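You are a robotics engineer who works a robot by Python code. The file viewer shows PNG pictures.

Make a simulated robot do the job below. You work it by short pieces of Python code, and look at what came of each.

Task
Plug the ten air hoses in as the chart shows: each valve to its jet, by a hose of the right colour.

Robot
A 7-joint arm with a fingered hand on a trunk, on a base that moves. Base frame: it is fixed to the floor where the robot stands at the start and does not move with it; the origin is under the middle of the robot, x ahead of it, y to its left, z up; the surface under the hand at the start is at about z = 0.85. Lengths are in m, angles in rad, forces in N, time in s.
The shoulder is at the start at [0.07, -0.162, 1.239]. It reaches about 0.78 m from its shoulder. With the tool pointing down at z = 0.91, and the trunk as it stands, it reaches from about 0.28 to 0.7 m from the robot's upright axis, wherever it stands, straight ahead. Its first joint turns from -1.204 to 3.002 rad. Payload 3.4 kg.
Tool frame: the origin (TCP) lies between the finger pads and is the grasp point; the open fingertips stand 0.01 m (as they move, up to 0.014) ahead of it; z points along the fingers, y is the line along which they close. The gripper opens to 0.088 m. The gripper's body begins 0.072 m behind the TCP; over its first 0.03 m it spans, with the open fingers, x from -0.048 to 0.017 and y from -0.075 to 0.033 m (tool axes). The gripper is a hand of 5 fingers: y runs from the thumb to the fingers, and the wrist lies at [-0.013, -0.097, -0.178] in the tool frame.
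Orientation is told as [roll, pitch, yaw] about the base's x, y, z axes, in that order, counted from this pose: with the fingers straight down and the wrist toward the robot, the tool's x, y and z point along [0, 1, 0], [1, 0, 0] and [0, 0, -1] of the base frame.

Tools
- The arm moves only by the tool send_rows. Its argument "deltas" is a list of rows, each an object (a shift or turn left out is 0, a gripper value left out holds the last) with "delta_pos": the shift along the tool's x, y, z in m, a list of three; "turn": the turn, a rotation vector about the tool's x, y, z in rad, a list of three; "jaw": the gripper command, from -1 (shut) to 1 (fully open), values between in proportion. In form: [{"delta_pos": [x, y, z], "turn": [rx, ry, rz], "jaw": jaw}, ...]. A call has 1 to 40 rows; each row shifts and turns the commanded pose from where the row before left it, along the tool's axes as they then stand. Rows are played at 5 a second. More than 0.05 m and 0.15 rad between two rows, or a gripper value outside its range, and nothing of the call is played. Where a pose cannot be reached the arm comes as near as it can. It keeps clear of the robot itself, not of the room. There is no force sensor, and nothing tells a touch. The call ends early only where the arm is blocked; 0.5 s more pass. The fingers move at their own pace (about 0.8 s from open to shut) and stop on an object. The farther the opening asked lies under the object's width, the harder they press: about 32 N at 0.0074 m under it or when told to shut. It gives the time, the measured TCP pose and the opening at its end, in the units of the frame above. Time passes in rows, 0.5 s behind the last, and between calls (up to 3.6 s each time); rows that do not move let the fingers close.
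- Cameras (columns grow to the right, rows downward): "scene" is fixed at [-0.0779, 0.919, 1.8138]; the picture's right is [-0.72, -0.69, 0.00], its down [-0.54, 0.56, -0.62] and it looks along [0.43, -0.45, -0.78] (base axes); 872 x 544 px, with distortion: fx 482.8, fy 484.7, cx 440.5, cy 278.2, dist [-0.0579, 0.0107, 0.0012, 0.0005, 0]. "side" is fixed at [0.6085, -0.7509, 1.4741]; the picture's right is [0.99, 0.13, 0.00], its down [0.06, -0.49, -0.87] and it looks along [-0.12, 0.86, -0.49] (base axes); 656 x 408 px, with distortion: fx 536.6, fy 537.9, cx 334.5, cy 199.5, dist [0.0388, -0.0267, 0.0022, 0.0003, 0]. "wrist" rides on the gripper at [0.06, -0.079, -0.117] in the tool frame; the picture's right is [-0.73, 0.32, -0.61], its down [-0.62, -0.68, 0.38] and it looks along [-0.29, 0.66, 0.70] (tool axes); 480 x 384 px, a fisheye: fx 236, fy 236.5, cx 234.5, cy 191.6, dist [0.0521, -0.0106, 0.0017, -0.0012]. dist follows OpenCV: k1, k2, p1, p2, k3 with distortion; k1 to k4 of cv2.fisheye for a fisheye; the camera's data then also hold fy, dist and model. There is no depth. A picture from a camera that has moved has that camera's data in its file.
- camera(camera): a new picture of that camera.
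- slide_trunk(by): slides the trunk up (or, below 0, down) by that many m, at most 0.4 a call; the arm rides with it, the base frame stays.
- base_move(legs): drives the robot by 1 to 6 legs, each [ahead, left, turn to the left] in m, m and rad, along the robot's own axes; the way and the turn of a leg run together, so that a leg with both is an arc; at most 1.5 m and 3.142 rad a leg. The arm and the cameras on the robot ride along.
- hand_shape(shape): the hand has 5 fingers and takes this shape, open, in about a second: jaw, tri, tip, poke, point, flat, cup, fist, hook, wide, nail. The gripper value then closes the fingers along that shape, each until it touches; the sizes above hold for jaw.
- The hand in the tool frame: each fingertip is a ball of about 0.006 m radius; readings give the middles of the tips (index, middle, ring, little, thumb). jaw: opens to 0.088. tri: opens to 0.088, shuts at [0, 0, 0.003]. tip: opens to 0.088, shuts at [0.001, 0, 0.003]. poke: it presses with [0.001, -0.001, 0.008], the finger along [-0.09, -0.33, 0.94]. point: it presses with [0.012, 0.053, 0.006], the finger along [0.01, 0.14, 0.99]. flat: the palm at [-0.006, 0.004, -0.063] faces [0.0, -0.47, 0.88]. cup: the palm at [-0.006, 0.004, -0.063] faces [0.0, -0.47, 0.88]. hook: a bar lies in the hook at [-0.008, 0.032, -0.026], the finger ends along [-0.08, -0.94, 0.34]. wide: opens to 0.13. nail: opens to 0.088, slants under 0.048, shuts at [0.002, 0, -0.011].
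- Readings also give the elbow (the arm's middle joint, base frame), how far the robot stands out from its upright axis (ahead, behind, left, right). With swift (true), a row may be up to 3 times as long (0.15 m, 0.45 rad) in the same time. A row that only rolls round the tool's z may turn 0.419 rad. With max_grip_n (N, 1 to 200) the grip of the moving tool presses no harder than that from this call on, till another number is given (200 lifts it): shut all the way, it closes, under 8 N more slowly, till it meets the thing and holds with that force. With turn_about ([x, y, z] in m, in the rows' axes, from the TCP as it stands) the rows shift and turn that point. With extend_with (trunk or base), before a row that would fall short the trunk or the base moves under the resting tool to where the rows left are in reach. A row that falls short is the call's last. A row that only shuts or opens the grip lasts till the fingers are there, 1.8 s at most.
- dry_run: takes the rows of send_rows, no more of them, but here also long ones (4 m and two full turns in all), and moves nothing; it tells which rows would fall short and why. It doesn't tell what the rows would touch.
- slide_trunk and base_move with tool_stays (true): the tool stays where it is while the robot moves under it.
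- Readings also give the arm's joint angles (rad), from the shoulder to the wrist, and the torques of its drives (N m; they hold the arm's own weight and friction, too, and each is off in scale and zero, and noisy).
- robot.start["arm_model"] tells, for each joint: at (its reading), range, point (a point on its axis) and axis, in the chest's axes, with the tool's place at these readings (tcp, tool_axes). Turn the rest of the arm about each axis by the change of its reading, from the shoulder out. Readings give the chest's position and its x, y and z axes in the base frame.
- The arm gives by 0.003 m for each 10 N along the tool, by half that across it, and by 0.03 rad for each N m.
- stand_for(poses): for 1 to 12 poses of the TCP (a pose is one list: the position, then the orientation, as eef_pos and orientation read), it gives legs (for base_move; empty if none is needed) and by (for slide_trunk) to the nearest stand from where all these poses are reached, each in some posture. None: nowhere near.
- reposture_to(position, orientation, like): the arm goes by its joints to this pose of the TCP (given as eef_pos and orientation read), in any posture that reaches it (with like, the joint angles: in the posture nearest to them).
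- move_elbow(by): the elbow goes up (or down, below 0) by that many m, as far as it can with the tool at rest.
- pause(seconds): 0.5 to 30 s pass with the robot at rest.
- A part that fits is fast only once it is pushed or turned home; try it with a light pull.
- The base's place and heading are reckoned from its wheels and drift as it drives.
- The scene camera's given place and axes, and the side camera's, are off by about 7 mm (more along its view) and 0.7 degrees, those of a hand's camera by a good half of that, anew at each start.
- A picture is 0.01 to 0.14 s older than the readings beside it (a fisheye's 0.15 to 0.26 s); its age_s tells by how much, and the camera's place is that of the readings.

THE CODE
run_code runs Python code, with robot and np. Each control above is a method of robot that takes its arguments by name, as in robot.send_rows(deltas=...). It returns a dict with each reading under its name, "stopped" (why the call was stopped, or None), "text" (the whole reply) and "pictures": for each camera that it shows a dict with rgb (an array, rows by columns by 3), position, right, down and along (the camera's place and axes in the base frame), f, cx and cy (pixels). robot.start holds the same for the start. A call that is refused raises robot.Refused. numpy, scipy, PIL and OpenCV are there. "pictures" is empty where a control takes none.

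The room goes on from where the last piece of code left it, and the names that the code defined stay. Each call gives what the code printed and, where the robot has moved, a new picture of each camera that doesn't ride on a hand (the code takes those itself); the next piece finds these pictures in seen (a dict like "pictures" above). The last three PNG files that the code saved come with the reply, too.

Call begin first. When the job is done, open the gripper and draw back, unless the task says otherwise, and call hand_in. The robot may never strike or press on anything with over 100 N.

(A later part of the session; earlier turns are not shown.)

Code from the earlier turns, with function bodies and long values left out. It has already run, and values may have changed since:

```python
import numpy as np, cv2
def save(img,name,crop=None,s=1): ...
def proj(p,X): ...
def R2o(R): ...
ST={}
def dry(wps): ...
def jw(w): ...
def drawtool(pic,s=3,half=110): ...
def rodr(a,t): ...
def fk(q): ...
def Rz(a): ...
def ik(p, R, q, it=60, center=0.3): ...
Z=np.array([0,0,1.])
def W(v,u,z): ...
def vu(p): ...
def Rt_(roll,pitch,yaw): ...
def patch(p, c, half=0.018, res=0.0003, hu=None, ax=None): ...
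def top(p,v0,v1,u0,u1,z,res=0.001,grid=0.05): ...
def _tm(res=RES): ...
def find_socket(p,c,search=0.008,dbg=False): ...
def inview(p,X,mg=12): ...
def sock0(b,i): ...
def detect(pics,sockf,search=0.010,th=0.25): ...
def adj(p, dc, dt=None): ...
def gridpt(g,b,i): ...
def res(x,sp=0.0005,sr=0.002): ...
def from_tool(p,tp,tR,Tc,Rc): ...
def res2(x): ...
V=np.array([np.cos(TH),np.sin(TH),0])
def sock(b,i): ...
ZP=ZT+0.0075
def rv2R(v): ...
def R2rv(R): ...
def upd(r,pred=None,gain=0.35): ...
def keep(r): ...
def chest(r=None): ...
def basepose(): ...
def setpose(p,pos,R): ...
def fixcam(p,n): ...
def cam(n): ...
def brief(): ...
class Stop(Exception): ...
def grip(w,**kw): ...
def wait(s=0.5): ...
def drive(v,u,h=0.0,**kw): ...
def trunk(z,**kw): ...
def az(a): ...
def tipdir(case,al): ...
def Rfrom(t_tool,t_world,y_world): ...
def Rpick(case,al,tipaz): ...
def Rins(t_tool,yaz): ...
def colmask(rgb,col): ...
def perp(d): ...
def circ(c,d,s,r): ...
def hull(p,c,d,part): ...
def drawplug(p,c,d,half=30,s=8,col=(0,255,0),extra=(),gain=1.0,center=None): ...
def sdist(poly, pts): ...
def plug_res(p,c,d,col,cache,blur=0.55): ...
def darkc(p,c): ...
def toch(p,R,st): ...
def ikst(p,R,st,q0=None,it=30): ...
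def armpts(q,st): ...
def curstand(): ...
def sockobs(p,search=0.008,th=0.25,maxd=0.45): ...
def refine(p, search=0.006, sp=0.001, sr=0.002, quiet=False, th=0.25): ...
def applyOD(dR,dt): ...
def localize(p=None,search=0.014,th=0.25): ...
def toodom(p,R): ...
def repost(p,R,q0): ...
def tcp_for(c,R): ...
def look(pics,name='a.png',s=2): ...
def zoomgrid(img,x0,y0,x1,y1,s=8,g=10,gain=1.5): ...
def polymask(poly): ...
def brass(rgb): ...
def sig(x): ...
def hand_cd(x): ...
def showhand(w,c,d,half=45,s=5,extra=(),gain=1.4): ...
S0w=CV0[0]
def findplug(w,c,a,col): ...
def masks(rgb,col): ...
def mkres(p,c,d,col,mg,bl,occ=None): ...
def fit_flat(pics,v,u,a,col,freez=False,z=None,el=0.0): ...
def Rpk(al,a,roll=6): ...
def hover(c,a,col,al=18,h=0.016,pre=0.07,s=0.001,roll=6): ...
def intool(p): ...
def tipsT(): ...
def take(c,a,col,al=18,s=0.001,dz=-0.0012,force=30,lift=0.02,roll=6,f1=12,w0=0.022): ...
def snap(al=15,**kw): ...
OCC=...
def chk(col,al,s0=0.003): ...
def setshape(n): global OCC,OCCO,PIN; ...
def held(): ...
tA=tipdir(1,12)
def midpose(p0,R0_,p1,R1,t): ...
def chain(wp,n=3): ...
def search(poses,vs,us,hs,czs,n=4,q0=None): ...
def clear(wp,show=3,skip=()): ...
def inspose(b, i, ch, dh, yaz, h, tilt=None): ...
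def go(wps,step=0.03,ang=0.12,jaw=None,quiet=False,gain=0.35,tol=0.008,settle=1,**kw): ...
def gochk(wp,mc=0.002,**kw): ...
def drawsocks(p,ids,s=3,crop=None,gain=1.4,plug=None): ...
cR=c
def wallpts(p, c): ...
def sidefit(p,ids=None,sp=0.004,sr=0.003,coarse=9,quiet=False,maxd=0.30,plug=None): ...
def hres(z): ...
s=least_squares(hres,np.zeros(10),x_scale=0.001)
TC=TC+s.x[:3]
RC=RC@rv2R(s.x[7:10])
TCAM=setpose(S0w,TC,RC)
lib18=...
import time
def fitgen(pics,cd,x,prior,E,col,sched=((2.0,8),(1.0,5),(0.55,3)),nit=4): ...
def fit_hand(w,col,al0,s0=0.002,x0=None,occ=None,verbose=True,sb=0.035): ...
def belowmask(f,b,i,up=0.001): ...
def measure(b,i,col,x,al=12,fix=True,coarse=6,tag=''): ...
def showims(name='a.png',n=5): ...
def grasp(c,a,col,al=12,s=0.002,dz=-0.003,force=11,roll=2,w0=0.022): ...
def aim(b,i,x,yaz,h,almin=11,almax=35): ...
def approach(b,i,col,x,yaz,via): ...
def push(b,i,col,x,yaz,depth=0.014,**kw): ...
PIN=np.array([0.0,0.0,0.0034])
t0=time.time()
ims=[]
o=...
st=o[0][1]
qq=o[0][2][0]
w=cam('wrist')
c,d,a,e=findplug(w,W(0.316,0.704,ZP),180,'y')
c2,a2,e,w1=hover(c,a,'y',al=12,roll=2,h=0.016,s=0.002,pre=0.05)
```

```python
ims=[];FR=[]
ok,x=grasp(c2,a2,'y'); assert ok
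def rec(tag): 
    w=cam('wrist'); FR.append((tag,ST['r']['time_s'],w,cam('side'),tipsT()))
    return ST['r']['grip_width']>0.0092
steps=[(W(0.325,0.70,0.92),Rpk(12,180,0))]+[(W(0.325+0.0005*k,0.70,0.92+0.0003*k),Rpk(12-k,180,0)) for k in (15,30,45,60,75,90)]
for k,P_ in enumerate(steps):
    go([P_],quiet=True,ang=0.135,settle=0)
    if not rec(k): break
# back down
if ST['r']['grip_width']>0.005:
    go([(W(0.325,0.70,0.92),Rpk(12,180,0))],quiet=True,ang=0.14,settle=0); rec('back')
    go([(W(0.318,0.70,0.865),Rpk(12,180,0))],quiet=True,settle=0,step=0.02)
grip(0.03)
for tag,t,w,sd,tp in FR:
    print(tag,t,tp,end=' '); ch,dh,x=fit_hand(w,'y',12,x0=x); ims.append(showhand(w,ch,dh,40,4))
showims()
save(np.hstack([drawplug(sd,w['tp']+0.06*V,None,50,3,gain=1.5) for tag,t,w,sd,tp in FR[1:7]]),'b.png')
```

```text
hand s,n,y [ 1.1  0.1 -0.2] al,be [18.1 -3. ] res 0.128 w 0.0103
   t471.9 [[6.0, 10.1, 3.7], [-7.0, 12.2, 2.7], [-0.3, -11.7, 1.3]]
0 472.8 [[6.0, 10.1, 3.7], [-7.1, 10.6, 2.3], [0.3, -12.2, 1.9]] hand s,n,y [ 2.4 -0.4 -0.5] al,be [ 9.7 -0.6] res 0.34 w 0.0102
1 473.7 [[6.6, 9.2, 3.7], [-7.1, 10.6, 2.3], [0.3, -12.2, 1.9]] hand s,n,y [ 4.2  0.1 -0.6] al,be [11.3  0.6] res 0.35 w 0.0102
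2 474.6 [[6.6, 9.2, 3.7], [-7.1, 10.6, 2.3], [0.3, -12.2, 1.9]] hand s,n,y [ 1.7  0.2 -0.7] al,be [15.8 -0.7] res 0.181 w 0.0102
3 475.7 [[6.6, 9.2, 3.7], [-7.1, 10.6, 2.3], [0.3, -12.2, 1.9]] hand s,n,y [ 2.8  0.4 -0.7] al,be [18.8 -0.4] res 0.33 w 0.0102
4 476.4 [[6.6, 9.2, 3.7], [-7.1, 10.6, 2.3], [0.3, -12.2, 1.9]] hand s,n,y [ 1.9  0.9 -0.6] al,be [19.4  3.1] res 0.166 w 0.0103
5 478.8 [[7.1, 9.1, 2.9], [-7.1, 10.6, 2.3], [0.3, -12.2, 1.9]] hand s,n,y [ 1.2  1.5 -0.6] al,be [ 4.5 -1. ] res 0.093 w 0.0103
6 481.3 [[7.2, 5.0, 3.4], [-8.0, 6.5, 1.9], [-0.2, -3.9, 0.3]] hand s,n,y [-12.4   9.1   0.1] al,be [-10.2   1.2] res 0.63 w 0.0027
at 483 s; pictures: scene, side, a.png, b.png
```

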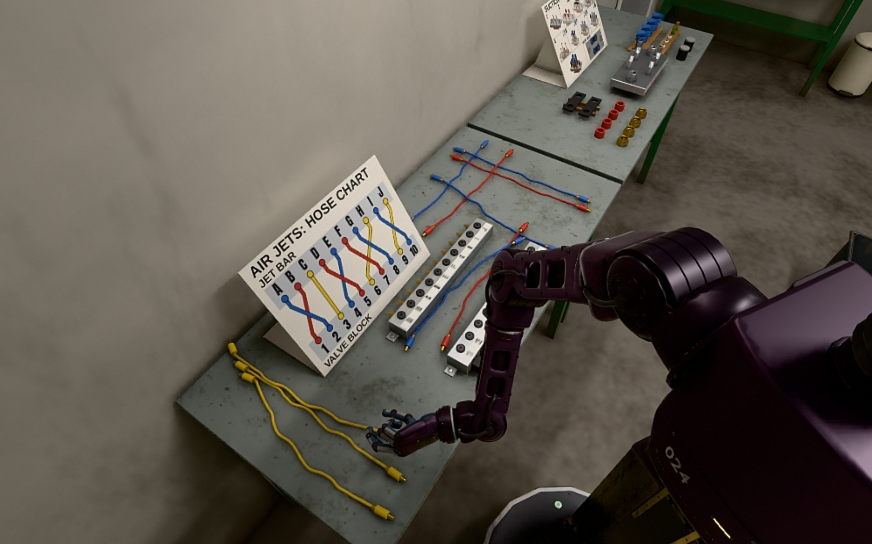

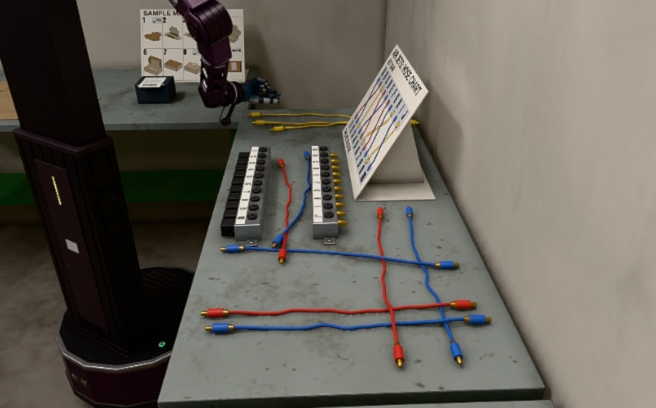

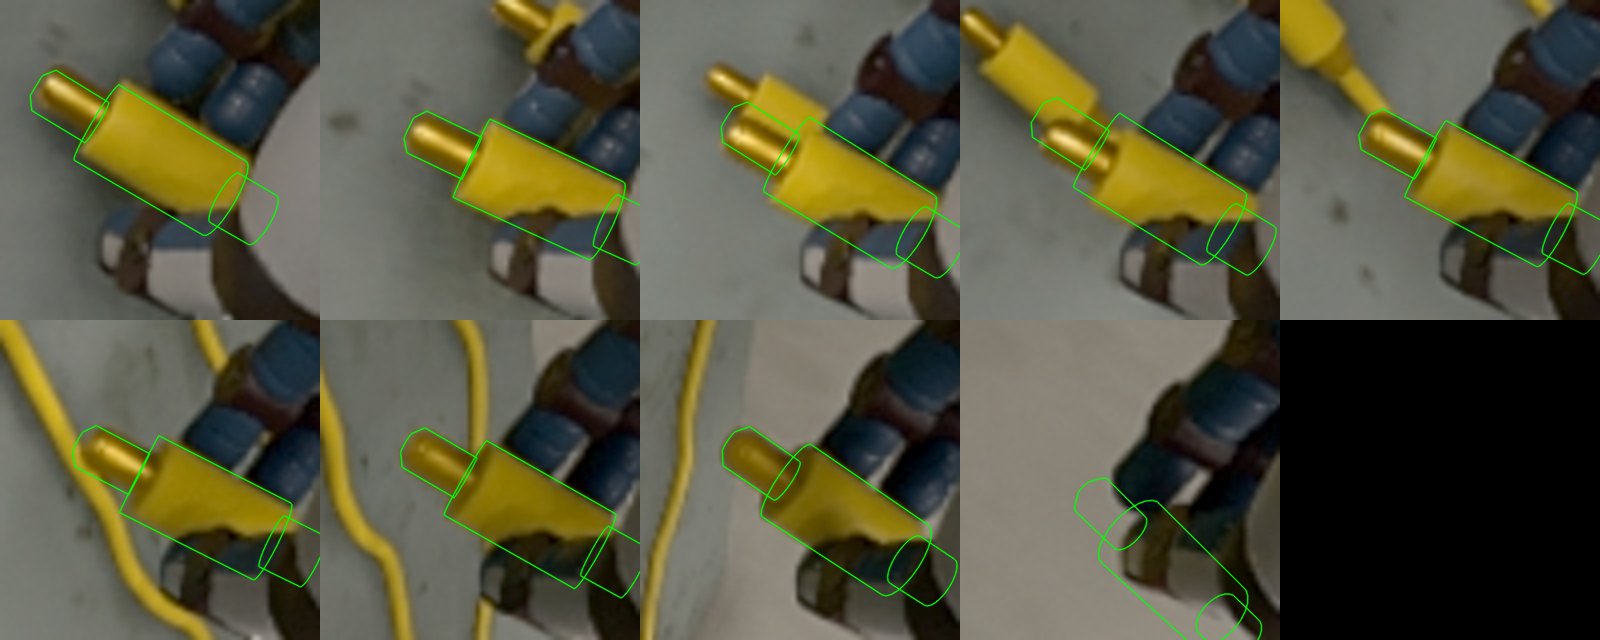

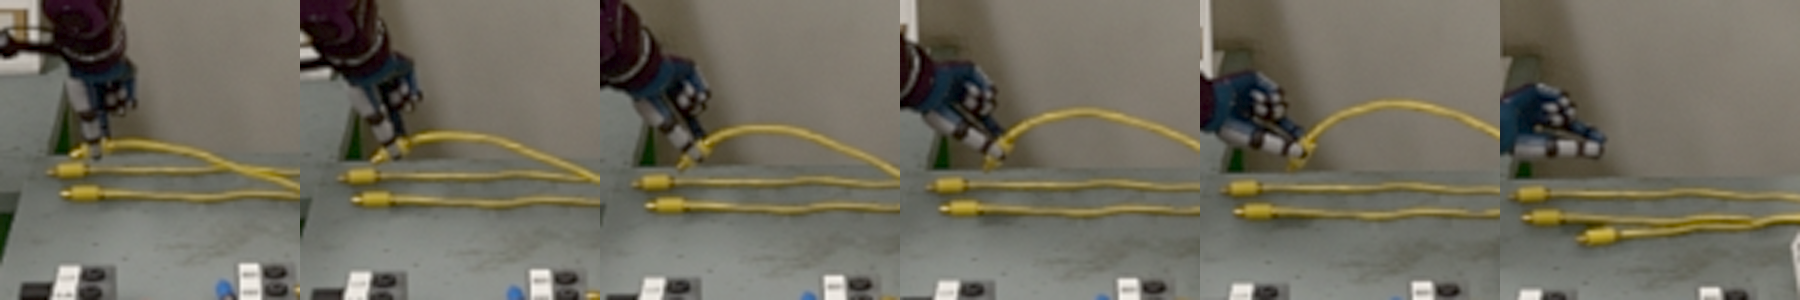

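```python
go([(ST['p']+0.08*Z,ST['R'])],quiet=True)
tN=tipdir(1,8)
def Rmid(tipaz,pitch,yaz,al=8):
    d=az(tipaz)*np.cos(np.radians(pitch))-Z*np.sin(np.radians(pitch)); return Rfrom(tipdir(1,al),d,az(yaz))
for ta in (265,240):
    print('first end, tip az',ta)
    o=search(chain([(W(0.41,0.22,0.85),Rpk(12,ta,0)),(W(0.41,0.2,0.93),Rpk(12,ta-10,0)),(sock(0,9)+0.06*Z,Rins(tN,62)),(sock(0,9)+0.015*Z,Rins(tN,62))]),[-0.16,-0.1,-0.04,0.02],[0.05,0.15,0.25,0.35,0.45],[0,0.3,0.6,0.9],[1.2,1.32,1.44],q0=np.array([0.8,0.9,-1.9,0.9,-0.8,1.0,0.8]),n=3)
sc=cam('scene'); save(top(sc,0.2,0.85,-0.32,0.9,ZP,0.001),'a.png')
```

```text
first end, tip az 265
0.18 [0.02 0.35 0.6  1.44] [[0.8, 0.7, -2.0, 0.9, -1.0, 1.1, 0.6], [0.2, 1.4, -1.8, 1.9, -1.1, -0.5, 0.9], [-0.7, 0.4, -0.2, 1.1, -2.2, -1.2, 1.5]] [[0.41, 0.2, 1.25], [0.09, 0.08, 1.2]]
0.16 [0.02 0.45 0.3  1.44] [[0.8, 0.5, -2.0, 0.5, -1.1, 1.3, 0.4], [-0.6, 1.3, -0.5, 1.7, -0.7, 0.1, 0.1], [-0.5, 0.2, 0.5, 0.9, -0.3, 1.0, -0.9]] [[0.35, 0.25, 1.23], [0.04, 0.21, 1.16]]
0.16 [0.02 0.45 0.6  1.44] [[0.6, 0.9, -1.9, 0.8, -1.0, 1.1, 0.4], [-0.2, 1.5, -1.5, 1.6, 1.4, 0.6, -1.6], [-0.7, 0.4, -0.0, 0.7, 0.7, 1.3, -1.3]] [[0.39, 0.25, 1.26], [0.1, 0.17, 1.2]]
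first end, tip az 240
0.19 [0.02 0.35 0.6  1.44] [[0.7, 0.8, -1.9, 0.8, -0.8, 1.0, 0.7], [0.0, 1.4, -1.6, 1.9, -1.2, -0.6, 1.1], [-0.7, 0.4, -0.2, 1.1, -2.2, -1.2, 1.5]] [[0.4, 0.17, 1.25], [0.09, 0.08, 1.2]]
0.19 [0.02 0.25 0.6  1.44] [[0.8, 0.6, -1.9, 0.8, -0.8, 1.0, 0.9], [-0.8, 0.6, 0.0, 2.0, -2.7, 0.6, 1.9], [-0.6, 0.2, -0.3, 1.3, -2.2, -1.1, 1.2]] [[0.4, 0.13, 1.24], [0.07, 0.02, 1.18]]
0.17 [0.02 0.15 0.9  1.44] [[0.7, 0.7, -1.8, 0.8, -0.7, 0.9, 1.0], [0.4, 1.2, -1.9, 2.1, -0.6, -1.0, 0.9], [-0.6, 0.0, -0.2, 1.3, -2.1, -1.1, 1.1]] [[0.43, 0.11, 1.25], [0.09, -0.01, 1.17]]
at 484 s; pictures: scene, side, a.png
```

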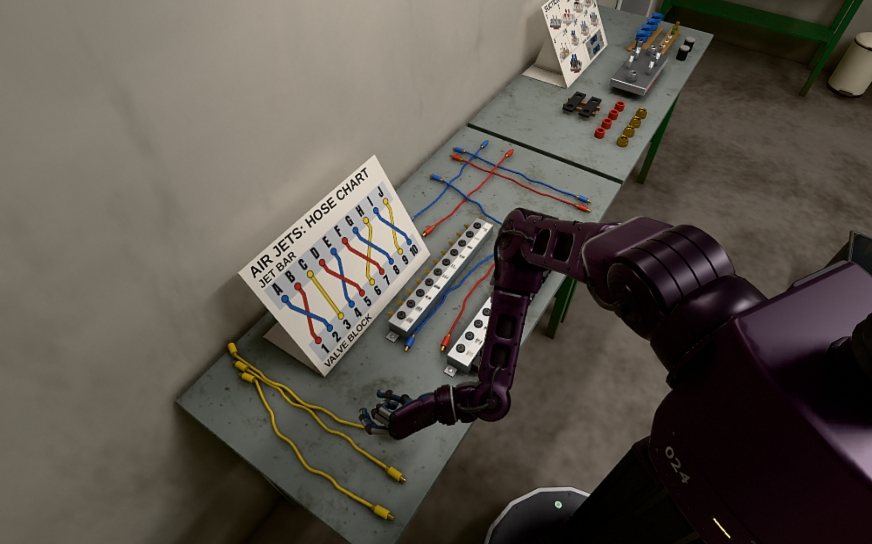

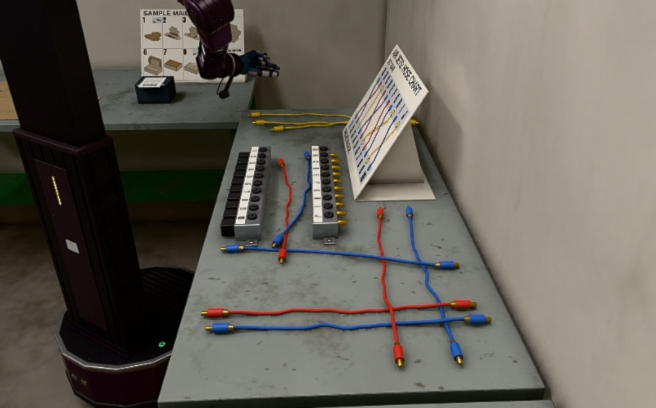

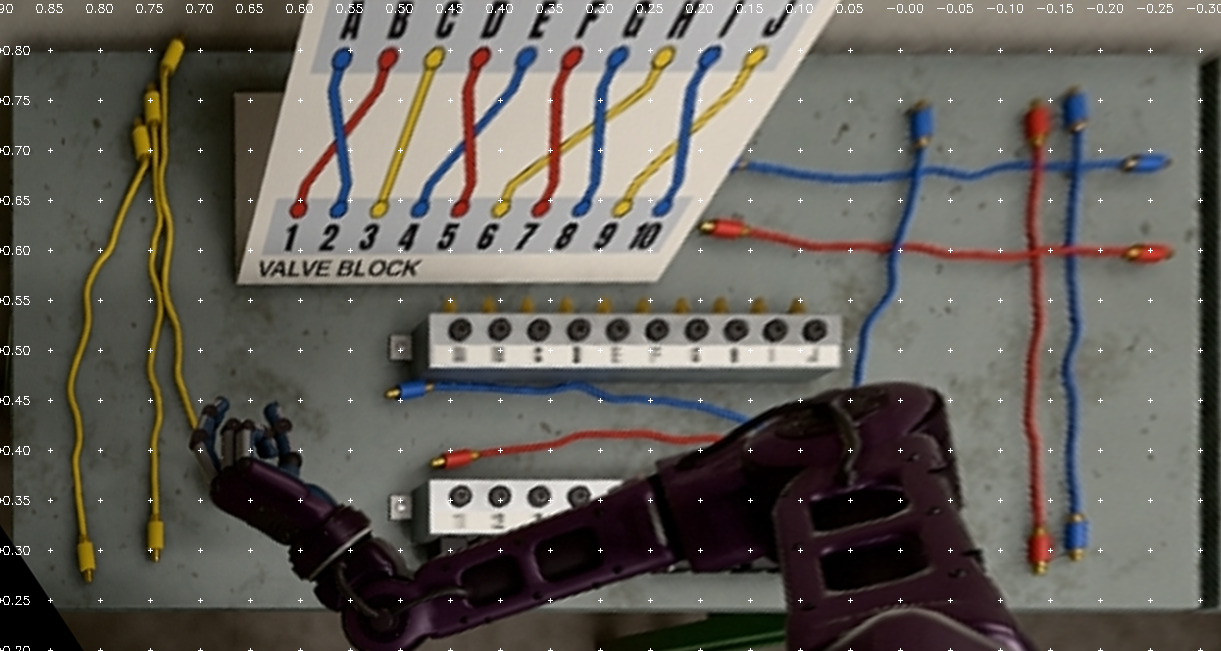

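View /workdir/runs/start0/lib15.py

```text
     1	
     2	HS={'cam':((0.060,-0.092,-0.133),0.015),'stalk':((0.04,-0.08,-0.135),0.008),'flange':((-0.013,-0.072,-0.143),0.046),'wrist':((-0.013,-0.097,-0.178),0.056),
     3	 'heel':((-0.013,-0.045,-0.10),0.034),'palm':((-0.012,-0.005,-0.08),0.03),'thb':((0.003,-0.034,-0.06),0.014),'thmcp':((0.001,-0.033,-0.045),0.010),'thip':((0,-0.022,-0.018),0.008),
     4	 'idip':((0.0065,0.024,-0.009),0.007),'ipip':((0.008,0.033,-0.03),0.008),'imcp':((0.012,0.022,-0.072),0.011),'mdip':((-0.007,0.026,-0.009),0.007),'mpip':((-0.007,0.035,-0.03),0.008),
     5	 'lpip':((-0.037,0.015,-0.036),0.007),'ldip':((-0.034,-0.002,-0.04),0.007),'rpip':((-0.023,0.02,-0.031),0.007),'lmcp':((-0.038,0.012,-0.07),0.011)}
     6	BOX={'table':(0.242,0.80,-0.9,0.89,0.80,0.8503),'valve':(0.312,0.360,0.09,0.485,0.85,0.890),'vsock':(0.334,0.354,0.106,0.468,0.85,0.895),'coil':(0.278,0.312,0.10,0.475,0.85,0.886),'jet':(0.472,0.520,0.09,0.485,0.85,0.890),'jsock':(0.494,0.514,0.106,0.468,0.85,0.895),'noz':(0.52,0.545,0.11,0.465,0.86,0.878),'wall':(0.80,1.0,-2,2,0,3)}
     7	def clear(wp,show=3,skip=()):
     8	    best={}
     9	    P=[wp[0][:2]]
    10	    for a,b in zip(wp[:-1],wp[1:]):
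    11	        k=int(max(1,np.ceil(np.linalg.norm(R2rv(a[1].T@b[1]))/0.1),np.ceil(np.linalg.norm(a[0]-b[0])/0.015)))
    12	        P+=[midpose(a[0],a[1],b[0],b[1],i/k) for i in range(1,k+1)]
    13	    names=list(HS); C=np.array([HS[n][0] for n in names]); r=np.array([HS[n][1] for n in names])
    14	    for j,(p,R) in enumerate(P):
    15	        X=vu(p+C@R.T); D={}
    16	        for n,b in BOX.items():
    17	            lo=np.array(b[0::2]); hi=np.array(b[1::2]); q=np.maximum(lo-X,X-hi); D[n]=np.linalg.norm(np.maximum(q,0),axis=1)+np.minimum(q.max(1),0)-r
    18	        t=np.clip((X[:,0]-0.57)*0.497+(X[:,2]-0.85)*0.868,0,0.306); du=np.maximum(0,np.maximum(0.24-X[:,1],X[:,1]-0.662))
    19	        D['chart']=np.sqrt((X[:,0]-0.57-0.497*t)**2+(X[:,2]-0.85-0.868*t)**2+du**2)-r
    20	        for (b,i) in USED:
    21	            s=vu(sock(b,i)); h=np.hypot(X[:,0]-s[0],X[:,1]-s[1])
    22	            D['plug%d_%d'%(b,i)]=np.minimum(np.hypot(np.maximum(h-0.0075,0),np.maximum(X[:,2]-0.921,0)),np.hypot(np.maximum(h-0.004,0),np.maximum(X[:,2]-0.95,0)))-r
    23	        for n,d in D.items():
    24	            if n in skip: continue
    25	            k=d.argmin()
    26	            if n not in best or d[k]<best[n][0]: best[n]=(d[k],names[k],j)
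    27	    L=sorted(best.items(),key=lambda t:t[1][0])
    28	    if show: print('clear',[(n,round(v[0]*1000),v[1],'%d/%d'%(v[2],len(P)-1)) for n,v in L[:show]])
    29	    return L[0][1][0]
    30	def inspose(b,i,ch,dh,yaz,h,tilt=None):
    31	    # tool pose with the plug's tip end h above the socket top
    32	    R=Rins(dh,yaz)
    33	    if tilt is not None: R=tilt@R
    34	    return sock(b,i)+h*Z-R@(ch+0.025*dh),R
    35	
```

View /workdir/runs/start0/lib16.py

```text
     1	
     2	def go(wps,step=0.03,ang=0.12,jaw=None,quiet=False,gain=0.35,tol=0.008,settle=1,**kw):
     3	    rows=mkrows(ST['p'],ST['R'],wps,step,ang,jaw)+[{}]*settle
     4	    for i in range(0,len(rows),40):
     5	        r=robot.send_rows(deltas=rows[i:i+40],**kw)
     6	        if r['stopped'] or 'short' in r['text']: break
     7	    upd(r,(np.array(wps[-1][0],float),wps[-1][1]),gain)
     8	    e=ST['mp']-wps[-1][0]; ea=Rot.from_matrix(wps[-1][1].T@ST['mR']).magnitude()
     9	    bad=r['stopped'] or 'short' in r['text'] or (gain>0 and (np.linalg.norm(e)>tol or ea>0.05))
    10	    if not quiet or bad: print(brief(),'err',np.round(vu(e)*1000,1),round(ea,3))
    11	    if bad: 
    12	        print('\n'.join(l for l in r['text'].split('\n') if 'row' in l or 'block' in l or 'stop' in l)); raise Stop()
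    13	    return r
    14	def gochk(wp,mc=0.002,**kw):
    15	    t=dry(wp)
    16	    if not t.startswith('every'): print(t.split('fingertips')[0]); raise Stop()
    17	    if mc is not None and clear([(ST['p'],ST['R'])]+list(wp),0)<mc: clear([(ST['p'],ST['R'])]+list(wp)); raise Stop()
    18	    return go(wp,**kw)
    19	def drawsocks(p,ids,s=3,crop=None,gain=1.4,plug=None):
    20	    im=cv2.resize(p['rgb'],None,fx=s,fy=s,interpolation=cv2.INTER_CUBIC); im=(255*(im/255.)**(1/gain)).astype(np.uint8)
    21	    T=lambda uv: np.round(((uv+0.5)*s-0.5)*16).astype(np.int32)
    22	    for b,i in ids:
    23	        c=sock(b,i)
    24	        if not inview(p,c,0): continue
    25	        cv2.polylines(im,[T(hull(p,c,Z,(-0.005,0,0.010)))],True,(0,255,255),1,cv2.LINE_AA,4)
    26	        cv2.polylines(im,[T(proj(p,circ(c,Z,0,0.0046)))],True,(255,0,255),1,cv2.LINE_AA,4)
    27	    if plug is not None:
    28	        for part in PARTS: cv2.polylines(im,[T(hull(p,plug[0],plug[1],part))],True,(0,255,0),1,cv2.LINE_AA,4)
    29	    if crop: im=im[crop[1]*s:crop[3]*s,crop[0]*s:crop[2]*s]
    30	    return im
    31	
```

View /workdir/runs/start0/lib10.py

```text
     1	
     2	USED=set()
     3	PIN=np.array([0.0,-0.0006,0.003])
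     4	def sockobs(p,search=0.008,th=0.25,maxd=0.45):
     5	    O=[]
     6	    for b in (0,1):
     7	        for i in range(10):
     8	            c=sock(b,i)
     9	            if (b,i) in USED or not inview(p,c) or np.linalg.norm(c-p['position'])>maxd: continue
    10	            X,a,b2,col=find_socket(p,c,search)
    11	            if a>0.4 and b2>th and col<22: O.append((b,i,proj(p,X),X-c))
    12	    return O
    13	def refine(p,search=0.006,sp=0.001,sr=0.002,quiet=False,th=0.25):
    14	    # refine one picture's pose on the sockets
    15	    O=sockobs(p,search,th)
    16	    if len(O)<2: 
    17	        print('refine: few sockets',len(O)); return p
    18	    X=np.array([sock(o[0],o[1]) for o in O]); uv=np.array([o[2] for o in O]); z6=np.zeros(6)
    19	    f=lambda x: np.r_[((proj(adj(p,z6,x),X)-uv)/0.2).ravel(),x[:3]/sp,x[3:]/sr]
    20	    s=least_squares(f,z6,loss='cauchy',f_scale=2,x_scale=0.001); q=adj(p,z6,s.x); q['tp']=p['tp']+s.x[:3]; q['tR']=rv2R(s.x[3:])@p['tR']
    21	    r=np.abs(proj(q,X)-uv).max(1)
    22	    if not quiet: print('refine n',len(O),'good',(r<0.5).sum(),'shift',(vu(s.x[:3])*1000).round(1),'rot',(vu(s.x[3:])*1000).round(1),'res',np.median(r).round(2))
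    23	    return q
    24	def applyOD(dR,dt):
    25	    OD['R']=dR@OD['R']; OD['t']=dR@OD['t']+dt
    26	    for a,b in (('p','R'),('mp','mR')): ST[a]=dR@ST[a]+dt; ST[b]=dR@ST[b]
    27	def localize(p=None,search=0.014,th=0.25):
    28	    p=p or cam('wrist')
    29	    for it in range(2):
    30	        O=sockobs(p,search if it==0 else 0.005,th)
    31	        if len(O)<2: print('localize: too few sockets',len(O)); return p
    32	        X=np.array([sock(o[0],o[1]) for o in O]); uv=np.array([o[2] for o in O]); z6=np.zeros(6)
    33	        full=lambda x: np.array([x[0],x[1],x[2],x[4],x[5],x[3]])
    34	        f=lambda x: np.r_[((proj(adj(p,z6,full(x)),X)-uv)/0.2).ravel(),x[:2]/0.02,x[2]/0.001,x[3]/0.02,x[4:]/0.002]
    35	        d0=-np.median([o[3] for o in O],0)
    36	        s=least_squares(f,np.r_[d0[:2],0,0,0,0],loss='cauchy',f_scale=2,x_scale=0.001); x=s.x
    37	        r=np.abs(proj(adj(p,z6,full(x)),X)-uv).max(1)
    38	        dR=Rz(x[3]); dt=p['tp']+np.r_[x[:2],0]-dR@p['tp']
    39	        if it==0 or np.linalg.norm(x[:2])>0.0007: print('localize n',len(O),'good',(r<0.5).sum(),'shift',(vu(x[:3])*1000).round(1),'yaw',round(x[3],4),'tilt',x[4:].round(4),'res',np.median(r).round(2))
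    40	        applyOD(dR,dt); q=setpose(p,dR@p['position']+dt,dR@Rof(p)); q['tp']=dR@p['tp']+dt; q['tR']=dR@p['tR']; p=q
    41	    return p
    42	def toodom(p,R): return [float(x) for x in OD['R'].T@(p-OD['t'])],[float(x) for x in R2o(OD['R'].T@R)]
    43	def repost(p,R,q0):
    44	    sc,q=ikst(p,R,curstand(),np.array(q0,float),it=60); a,b=toodom(p,R); print('like',q.round(2),round(sc,2))
    45	    r=upd(robot.reposture_to(position=a,orientation=b,like=[float(x) for x in q])); print('repost',brief())
    46	    if r['stopped']: print(r['text']); raise Stop()
    47	def tcp_for(c,R): return np.array(c)-R@PIN
    48	def look(pics,name='a.png',s=2): save(np.hstack([p['rgb'] for p in pics]),name,None,s)
    49	
```

```python
import time
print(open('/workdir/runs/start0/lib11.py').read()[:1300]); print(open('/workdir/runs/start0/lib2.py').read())
import inspect
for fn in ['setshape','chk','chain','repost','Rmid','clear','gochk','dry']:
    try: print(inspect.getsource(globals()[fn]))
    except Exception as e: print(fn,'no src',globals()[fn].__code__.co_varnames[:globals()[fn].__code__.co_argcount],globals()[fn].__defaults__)
sc=cam('scene'); sd=cam('side')
save(sc['rgb'],'a.png',None,2); save(sd['rgb'],'b.png',None,2)
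save(top(sc,0.22,0.82,-0.33,0.9,ZP,0.0007),'c.png')
```

```text
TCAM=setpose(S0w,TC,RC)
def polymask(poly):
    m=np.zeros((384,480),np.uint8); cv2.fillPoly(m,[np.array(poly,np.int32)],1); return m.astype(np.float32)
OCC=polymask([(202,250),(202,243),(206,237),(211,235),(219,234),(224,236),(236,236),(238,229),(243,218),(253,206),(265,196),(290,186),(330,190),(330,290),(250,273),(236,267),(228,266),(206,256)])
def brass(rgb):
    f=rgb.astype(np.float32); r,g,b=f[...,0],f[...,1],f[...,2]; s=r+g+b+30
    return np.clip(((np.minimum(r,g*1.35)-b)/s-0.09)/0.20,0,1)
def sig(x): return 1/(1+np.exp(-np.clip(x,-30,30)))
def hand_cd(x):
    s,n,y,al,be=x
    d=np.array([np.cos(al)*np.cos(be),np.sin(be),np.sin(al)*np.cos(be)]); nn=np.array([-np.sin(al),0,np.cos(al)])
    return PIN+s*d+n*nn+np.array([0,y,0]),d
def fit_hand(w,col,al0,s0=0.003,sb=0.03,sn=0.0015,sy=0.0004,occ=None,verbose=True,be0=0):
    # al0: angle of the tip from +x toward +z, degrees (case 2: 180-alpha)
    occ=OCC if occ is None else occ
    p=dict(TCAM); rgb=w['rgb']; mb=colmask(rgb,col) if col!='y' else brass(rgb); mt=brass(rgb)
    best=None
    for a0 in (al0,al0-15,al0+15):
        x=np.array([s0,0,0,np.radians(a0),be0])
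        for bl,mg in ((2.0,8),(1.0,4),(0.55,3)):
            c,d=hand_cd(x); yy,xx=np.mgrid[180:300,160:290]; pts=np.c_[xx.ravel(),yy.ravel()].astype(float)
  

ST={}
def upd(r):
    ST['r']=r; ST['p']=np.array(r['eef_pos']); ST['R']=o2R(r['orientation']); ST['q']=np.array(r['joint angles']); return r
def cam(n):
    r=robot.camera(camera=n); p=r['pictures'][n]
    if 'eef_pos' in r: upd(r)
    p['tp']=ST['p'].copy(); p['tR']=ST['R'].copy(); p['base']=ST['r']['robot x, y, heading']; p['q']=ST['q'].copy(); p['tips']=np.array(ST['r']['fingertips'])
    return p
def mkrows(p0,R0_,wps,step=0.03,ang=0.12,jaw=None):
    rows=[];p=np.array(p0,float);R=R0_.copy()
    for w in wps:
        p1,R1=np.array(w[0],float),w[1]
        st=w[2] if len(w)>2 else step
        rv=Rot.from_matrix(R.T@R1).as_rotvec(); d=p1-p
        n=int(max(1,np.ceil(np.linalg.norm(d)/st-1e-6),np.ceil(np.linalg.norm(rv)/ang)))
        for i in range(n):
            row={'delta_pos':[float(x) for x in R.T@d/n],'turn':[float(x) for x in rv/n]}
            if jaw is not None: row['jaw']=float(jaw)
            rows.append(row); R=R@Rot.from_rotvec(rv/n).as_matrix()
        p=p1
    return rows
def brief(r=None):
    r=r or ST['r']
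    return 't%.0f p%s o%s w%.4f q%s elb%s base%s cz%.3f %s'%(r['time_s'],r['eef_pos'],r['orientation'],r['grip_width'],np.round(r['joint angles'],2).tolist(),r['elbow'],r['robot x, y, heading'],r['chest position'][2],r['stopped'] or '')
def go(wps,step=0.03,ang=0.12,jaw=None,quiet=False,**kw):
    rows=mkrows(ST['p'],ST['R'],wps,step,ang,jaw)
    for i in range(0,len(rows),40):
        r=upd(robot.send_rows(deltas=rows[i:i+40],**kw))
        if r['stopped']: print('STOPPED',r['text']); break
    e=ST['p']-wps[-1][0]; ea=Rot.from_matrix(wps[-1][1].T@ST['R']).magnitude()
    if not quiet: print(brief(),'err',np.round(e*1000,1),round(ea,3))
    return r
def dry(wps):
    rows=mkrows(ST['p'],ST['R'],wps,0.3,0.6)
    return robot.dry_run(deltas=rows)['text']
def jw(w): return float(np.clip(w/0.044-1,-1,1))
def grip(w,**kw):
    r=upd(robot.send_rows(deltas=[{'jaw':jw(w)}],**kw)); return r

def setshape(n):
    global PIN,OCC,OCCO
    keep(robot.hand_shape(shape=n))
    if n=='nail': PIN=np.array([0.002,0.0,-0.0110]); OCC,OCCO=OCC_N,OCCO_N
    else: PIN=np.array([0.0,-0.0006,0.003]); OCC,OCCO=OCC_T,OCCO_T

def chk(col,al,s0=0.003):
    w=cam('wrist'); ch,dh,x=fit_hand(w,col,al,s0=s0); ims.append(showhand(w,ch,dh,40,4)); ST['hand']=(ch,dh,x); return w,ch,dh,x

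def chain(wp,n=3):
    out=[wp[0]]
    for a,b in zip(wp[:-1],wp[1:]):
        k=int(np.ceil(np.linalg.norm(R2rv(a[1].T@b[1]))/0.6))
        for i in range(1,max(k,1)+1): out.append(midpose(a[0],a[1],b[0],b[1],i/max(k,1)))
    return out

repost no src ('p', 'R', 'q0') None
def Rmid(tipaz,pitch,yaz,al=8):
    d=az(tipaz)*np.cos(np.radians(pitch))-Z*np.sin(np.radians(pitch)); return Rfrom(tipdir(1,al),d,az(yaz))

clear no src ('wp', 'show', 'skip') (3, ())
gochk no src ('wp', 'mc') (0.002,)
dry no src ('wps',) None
at 484 s; pictures: a.png, b.png, c.png
```

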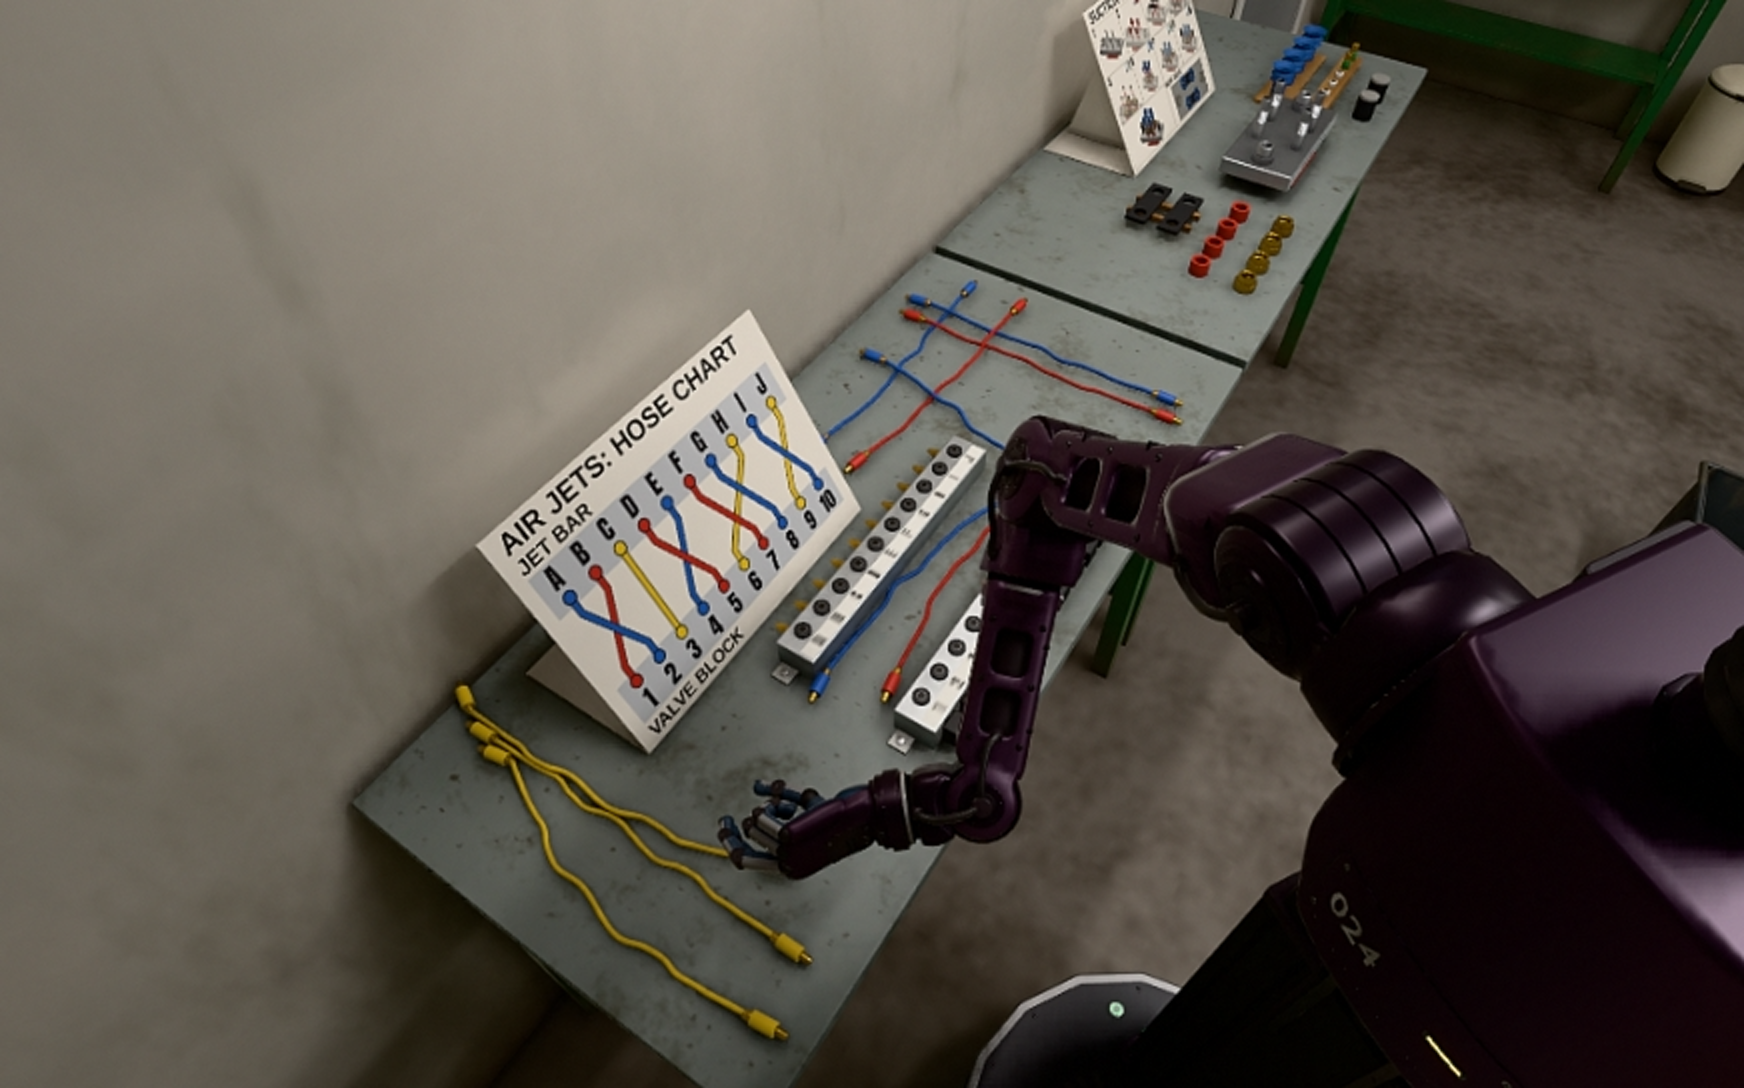

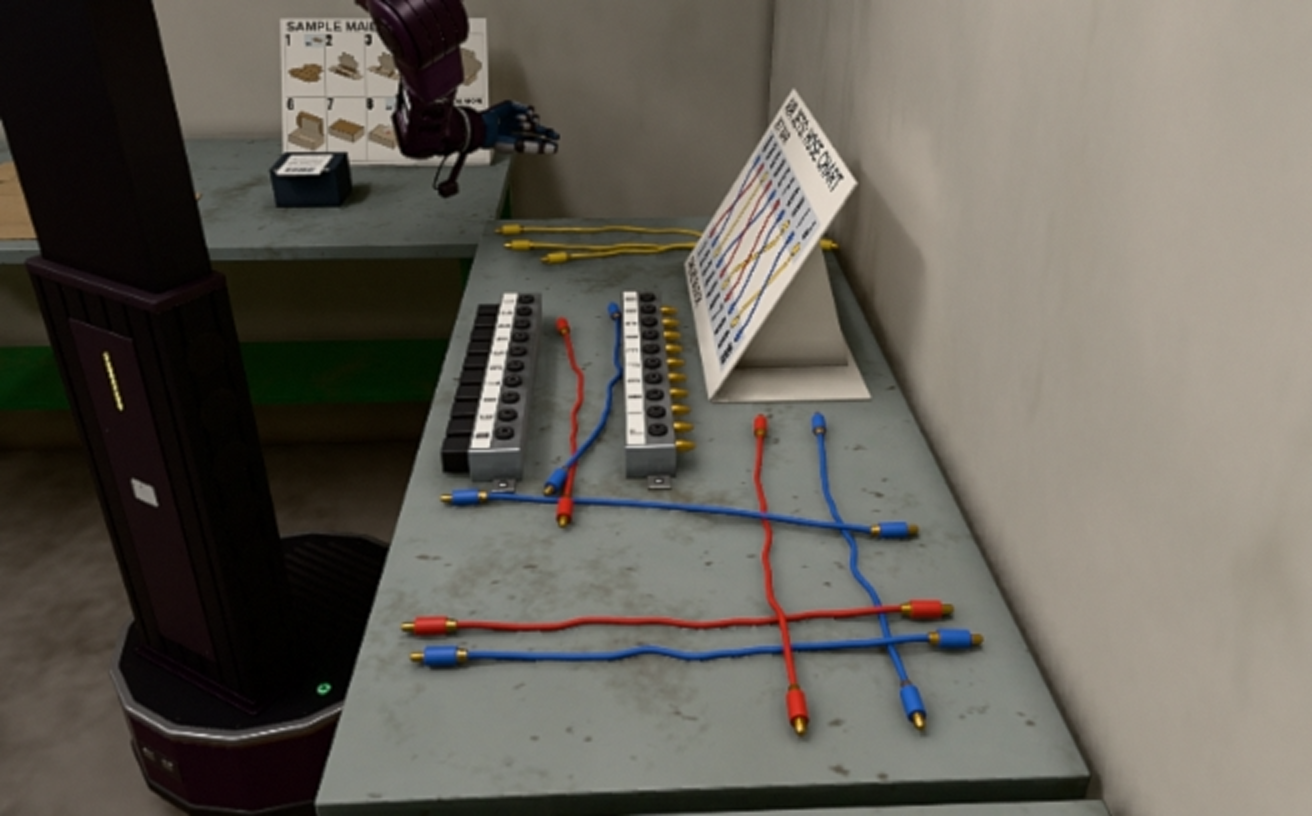

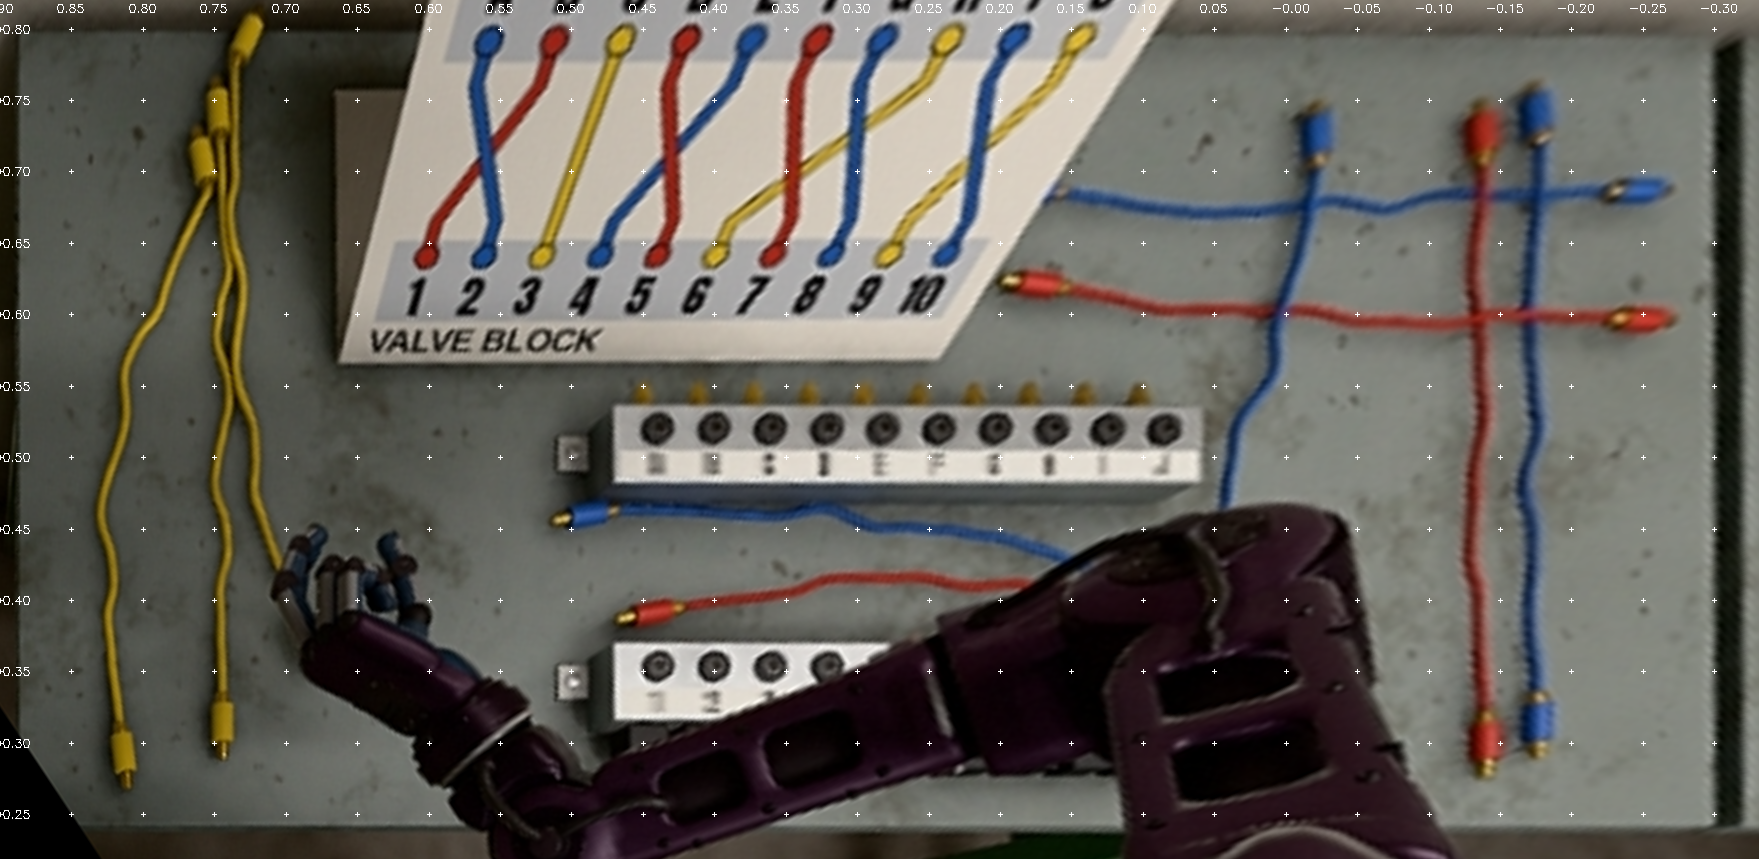

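```python
print(brief()); print(vu(ST['R'].T).round(2))
setshape('nail'); grip(0.015,max_grip_n=14); wait(0.5)
w=cam('wrist'); sc=cam('scene'); print((np.array(ST['r']['fingertips'])*1000).round(1).tolist())
def toolplane(p,x=0.003,res=0.0002,y0=-0.07,y1=0.07,z0=-0.10,z1=0.03,gain=1.6):
    ys=np.arange(y0,y1,res); zs=np.arange(z1,z0,-res); Y,Zz=np.meshgrid(ys,zs)
    X=np.stack([np.full_like(Y,x),Y,Zz],-1).reshape(-1,3)@p['tR'].T+p['tp']
    uv=proj(p,X).astype(np.float32); im=cv2.remap(p['rgb'],uv[:,0].reshape(Y.shape),uv[:,1].reshape(Y.shape),cv2.INTER_CUBIC)
    im=(255*(im/255.)**(1/gain)).astype(np.uint8)
    for y in np.arange(-0.06,0.061,0.01):
        cv2.putText(im,'%d'%round(y*1000),(int((y-y0)/res)-10,12),0,0.4,(255,255,0),1)
        for z in np.arange(-0.09,0.021,0.01): cv2.drawMarker(im,(int((y-y0)/res),int((z1-z)/res)),(255,255,0),0,5,1)
    for z in np.arange(-0.09,0.021,0.01): cv2.putText(im,'%d'%round(z*1000),(2,int((z1-z)/res)+4),0,0.4,(255,255,0),1)
    return im
save(np.hstack([toolplane(w),toolplane(sc)]),'a.png'); look([w],'b.png',3)
```

```text
t484 vuz[0.3721, 0.6999, 1.0282] w0.0294 q[-0.19, 1.0, -0.9, 1.84, -1.16, -1.2, 0.75] elb[0.25, 0.42, 1.25] base[-0.121, 0.598, 0.993] cz1.439 
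[[-0.21  0.   -0.98]
 [-0.    1.    0.  ]
 [ 0.98  0.   -0.21]]
[[1.3, 14.5, -11.1], [-6.8, -2.9, -39.3], [-21.1, -5.7, -46.2], [-30.8, -7.1, -52.0], [1.9, -14.9, -12.5]]
at 488 s; pictures: scene, side, a.png, b.png
```

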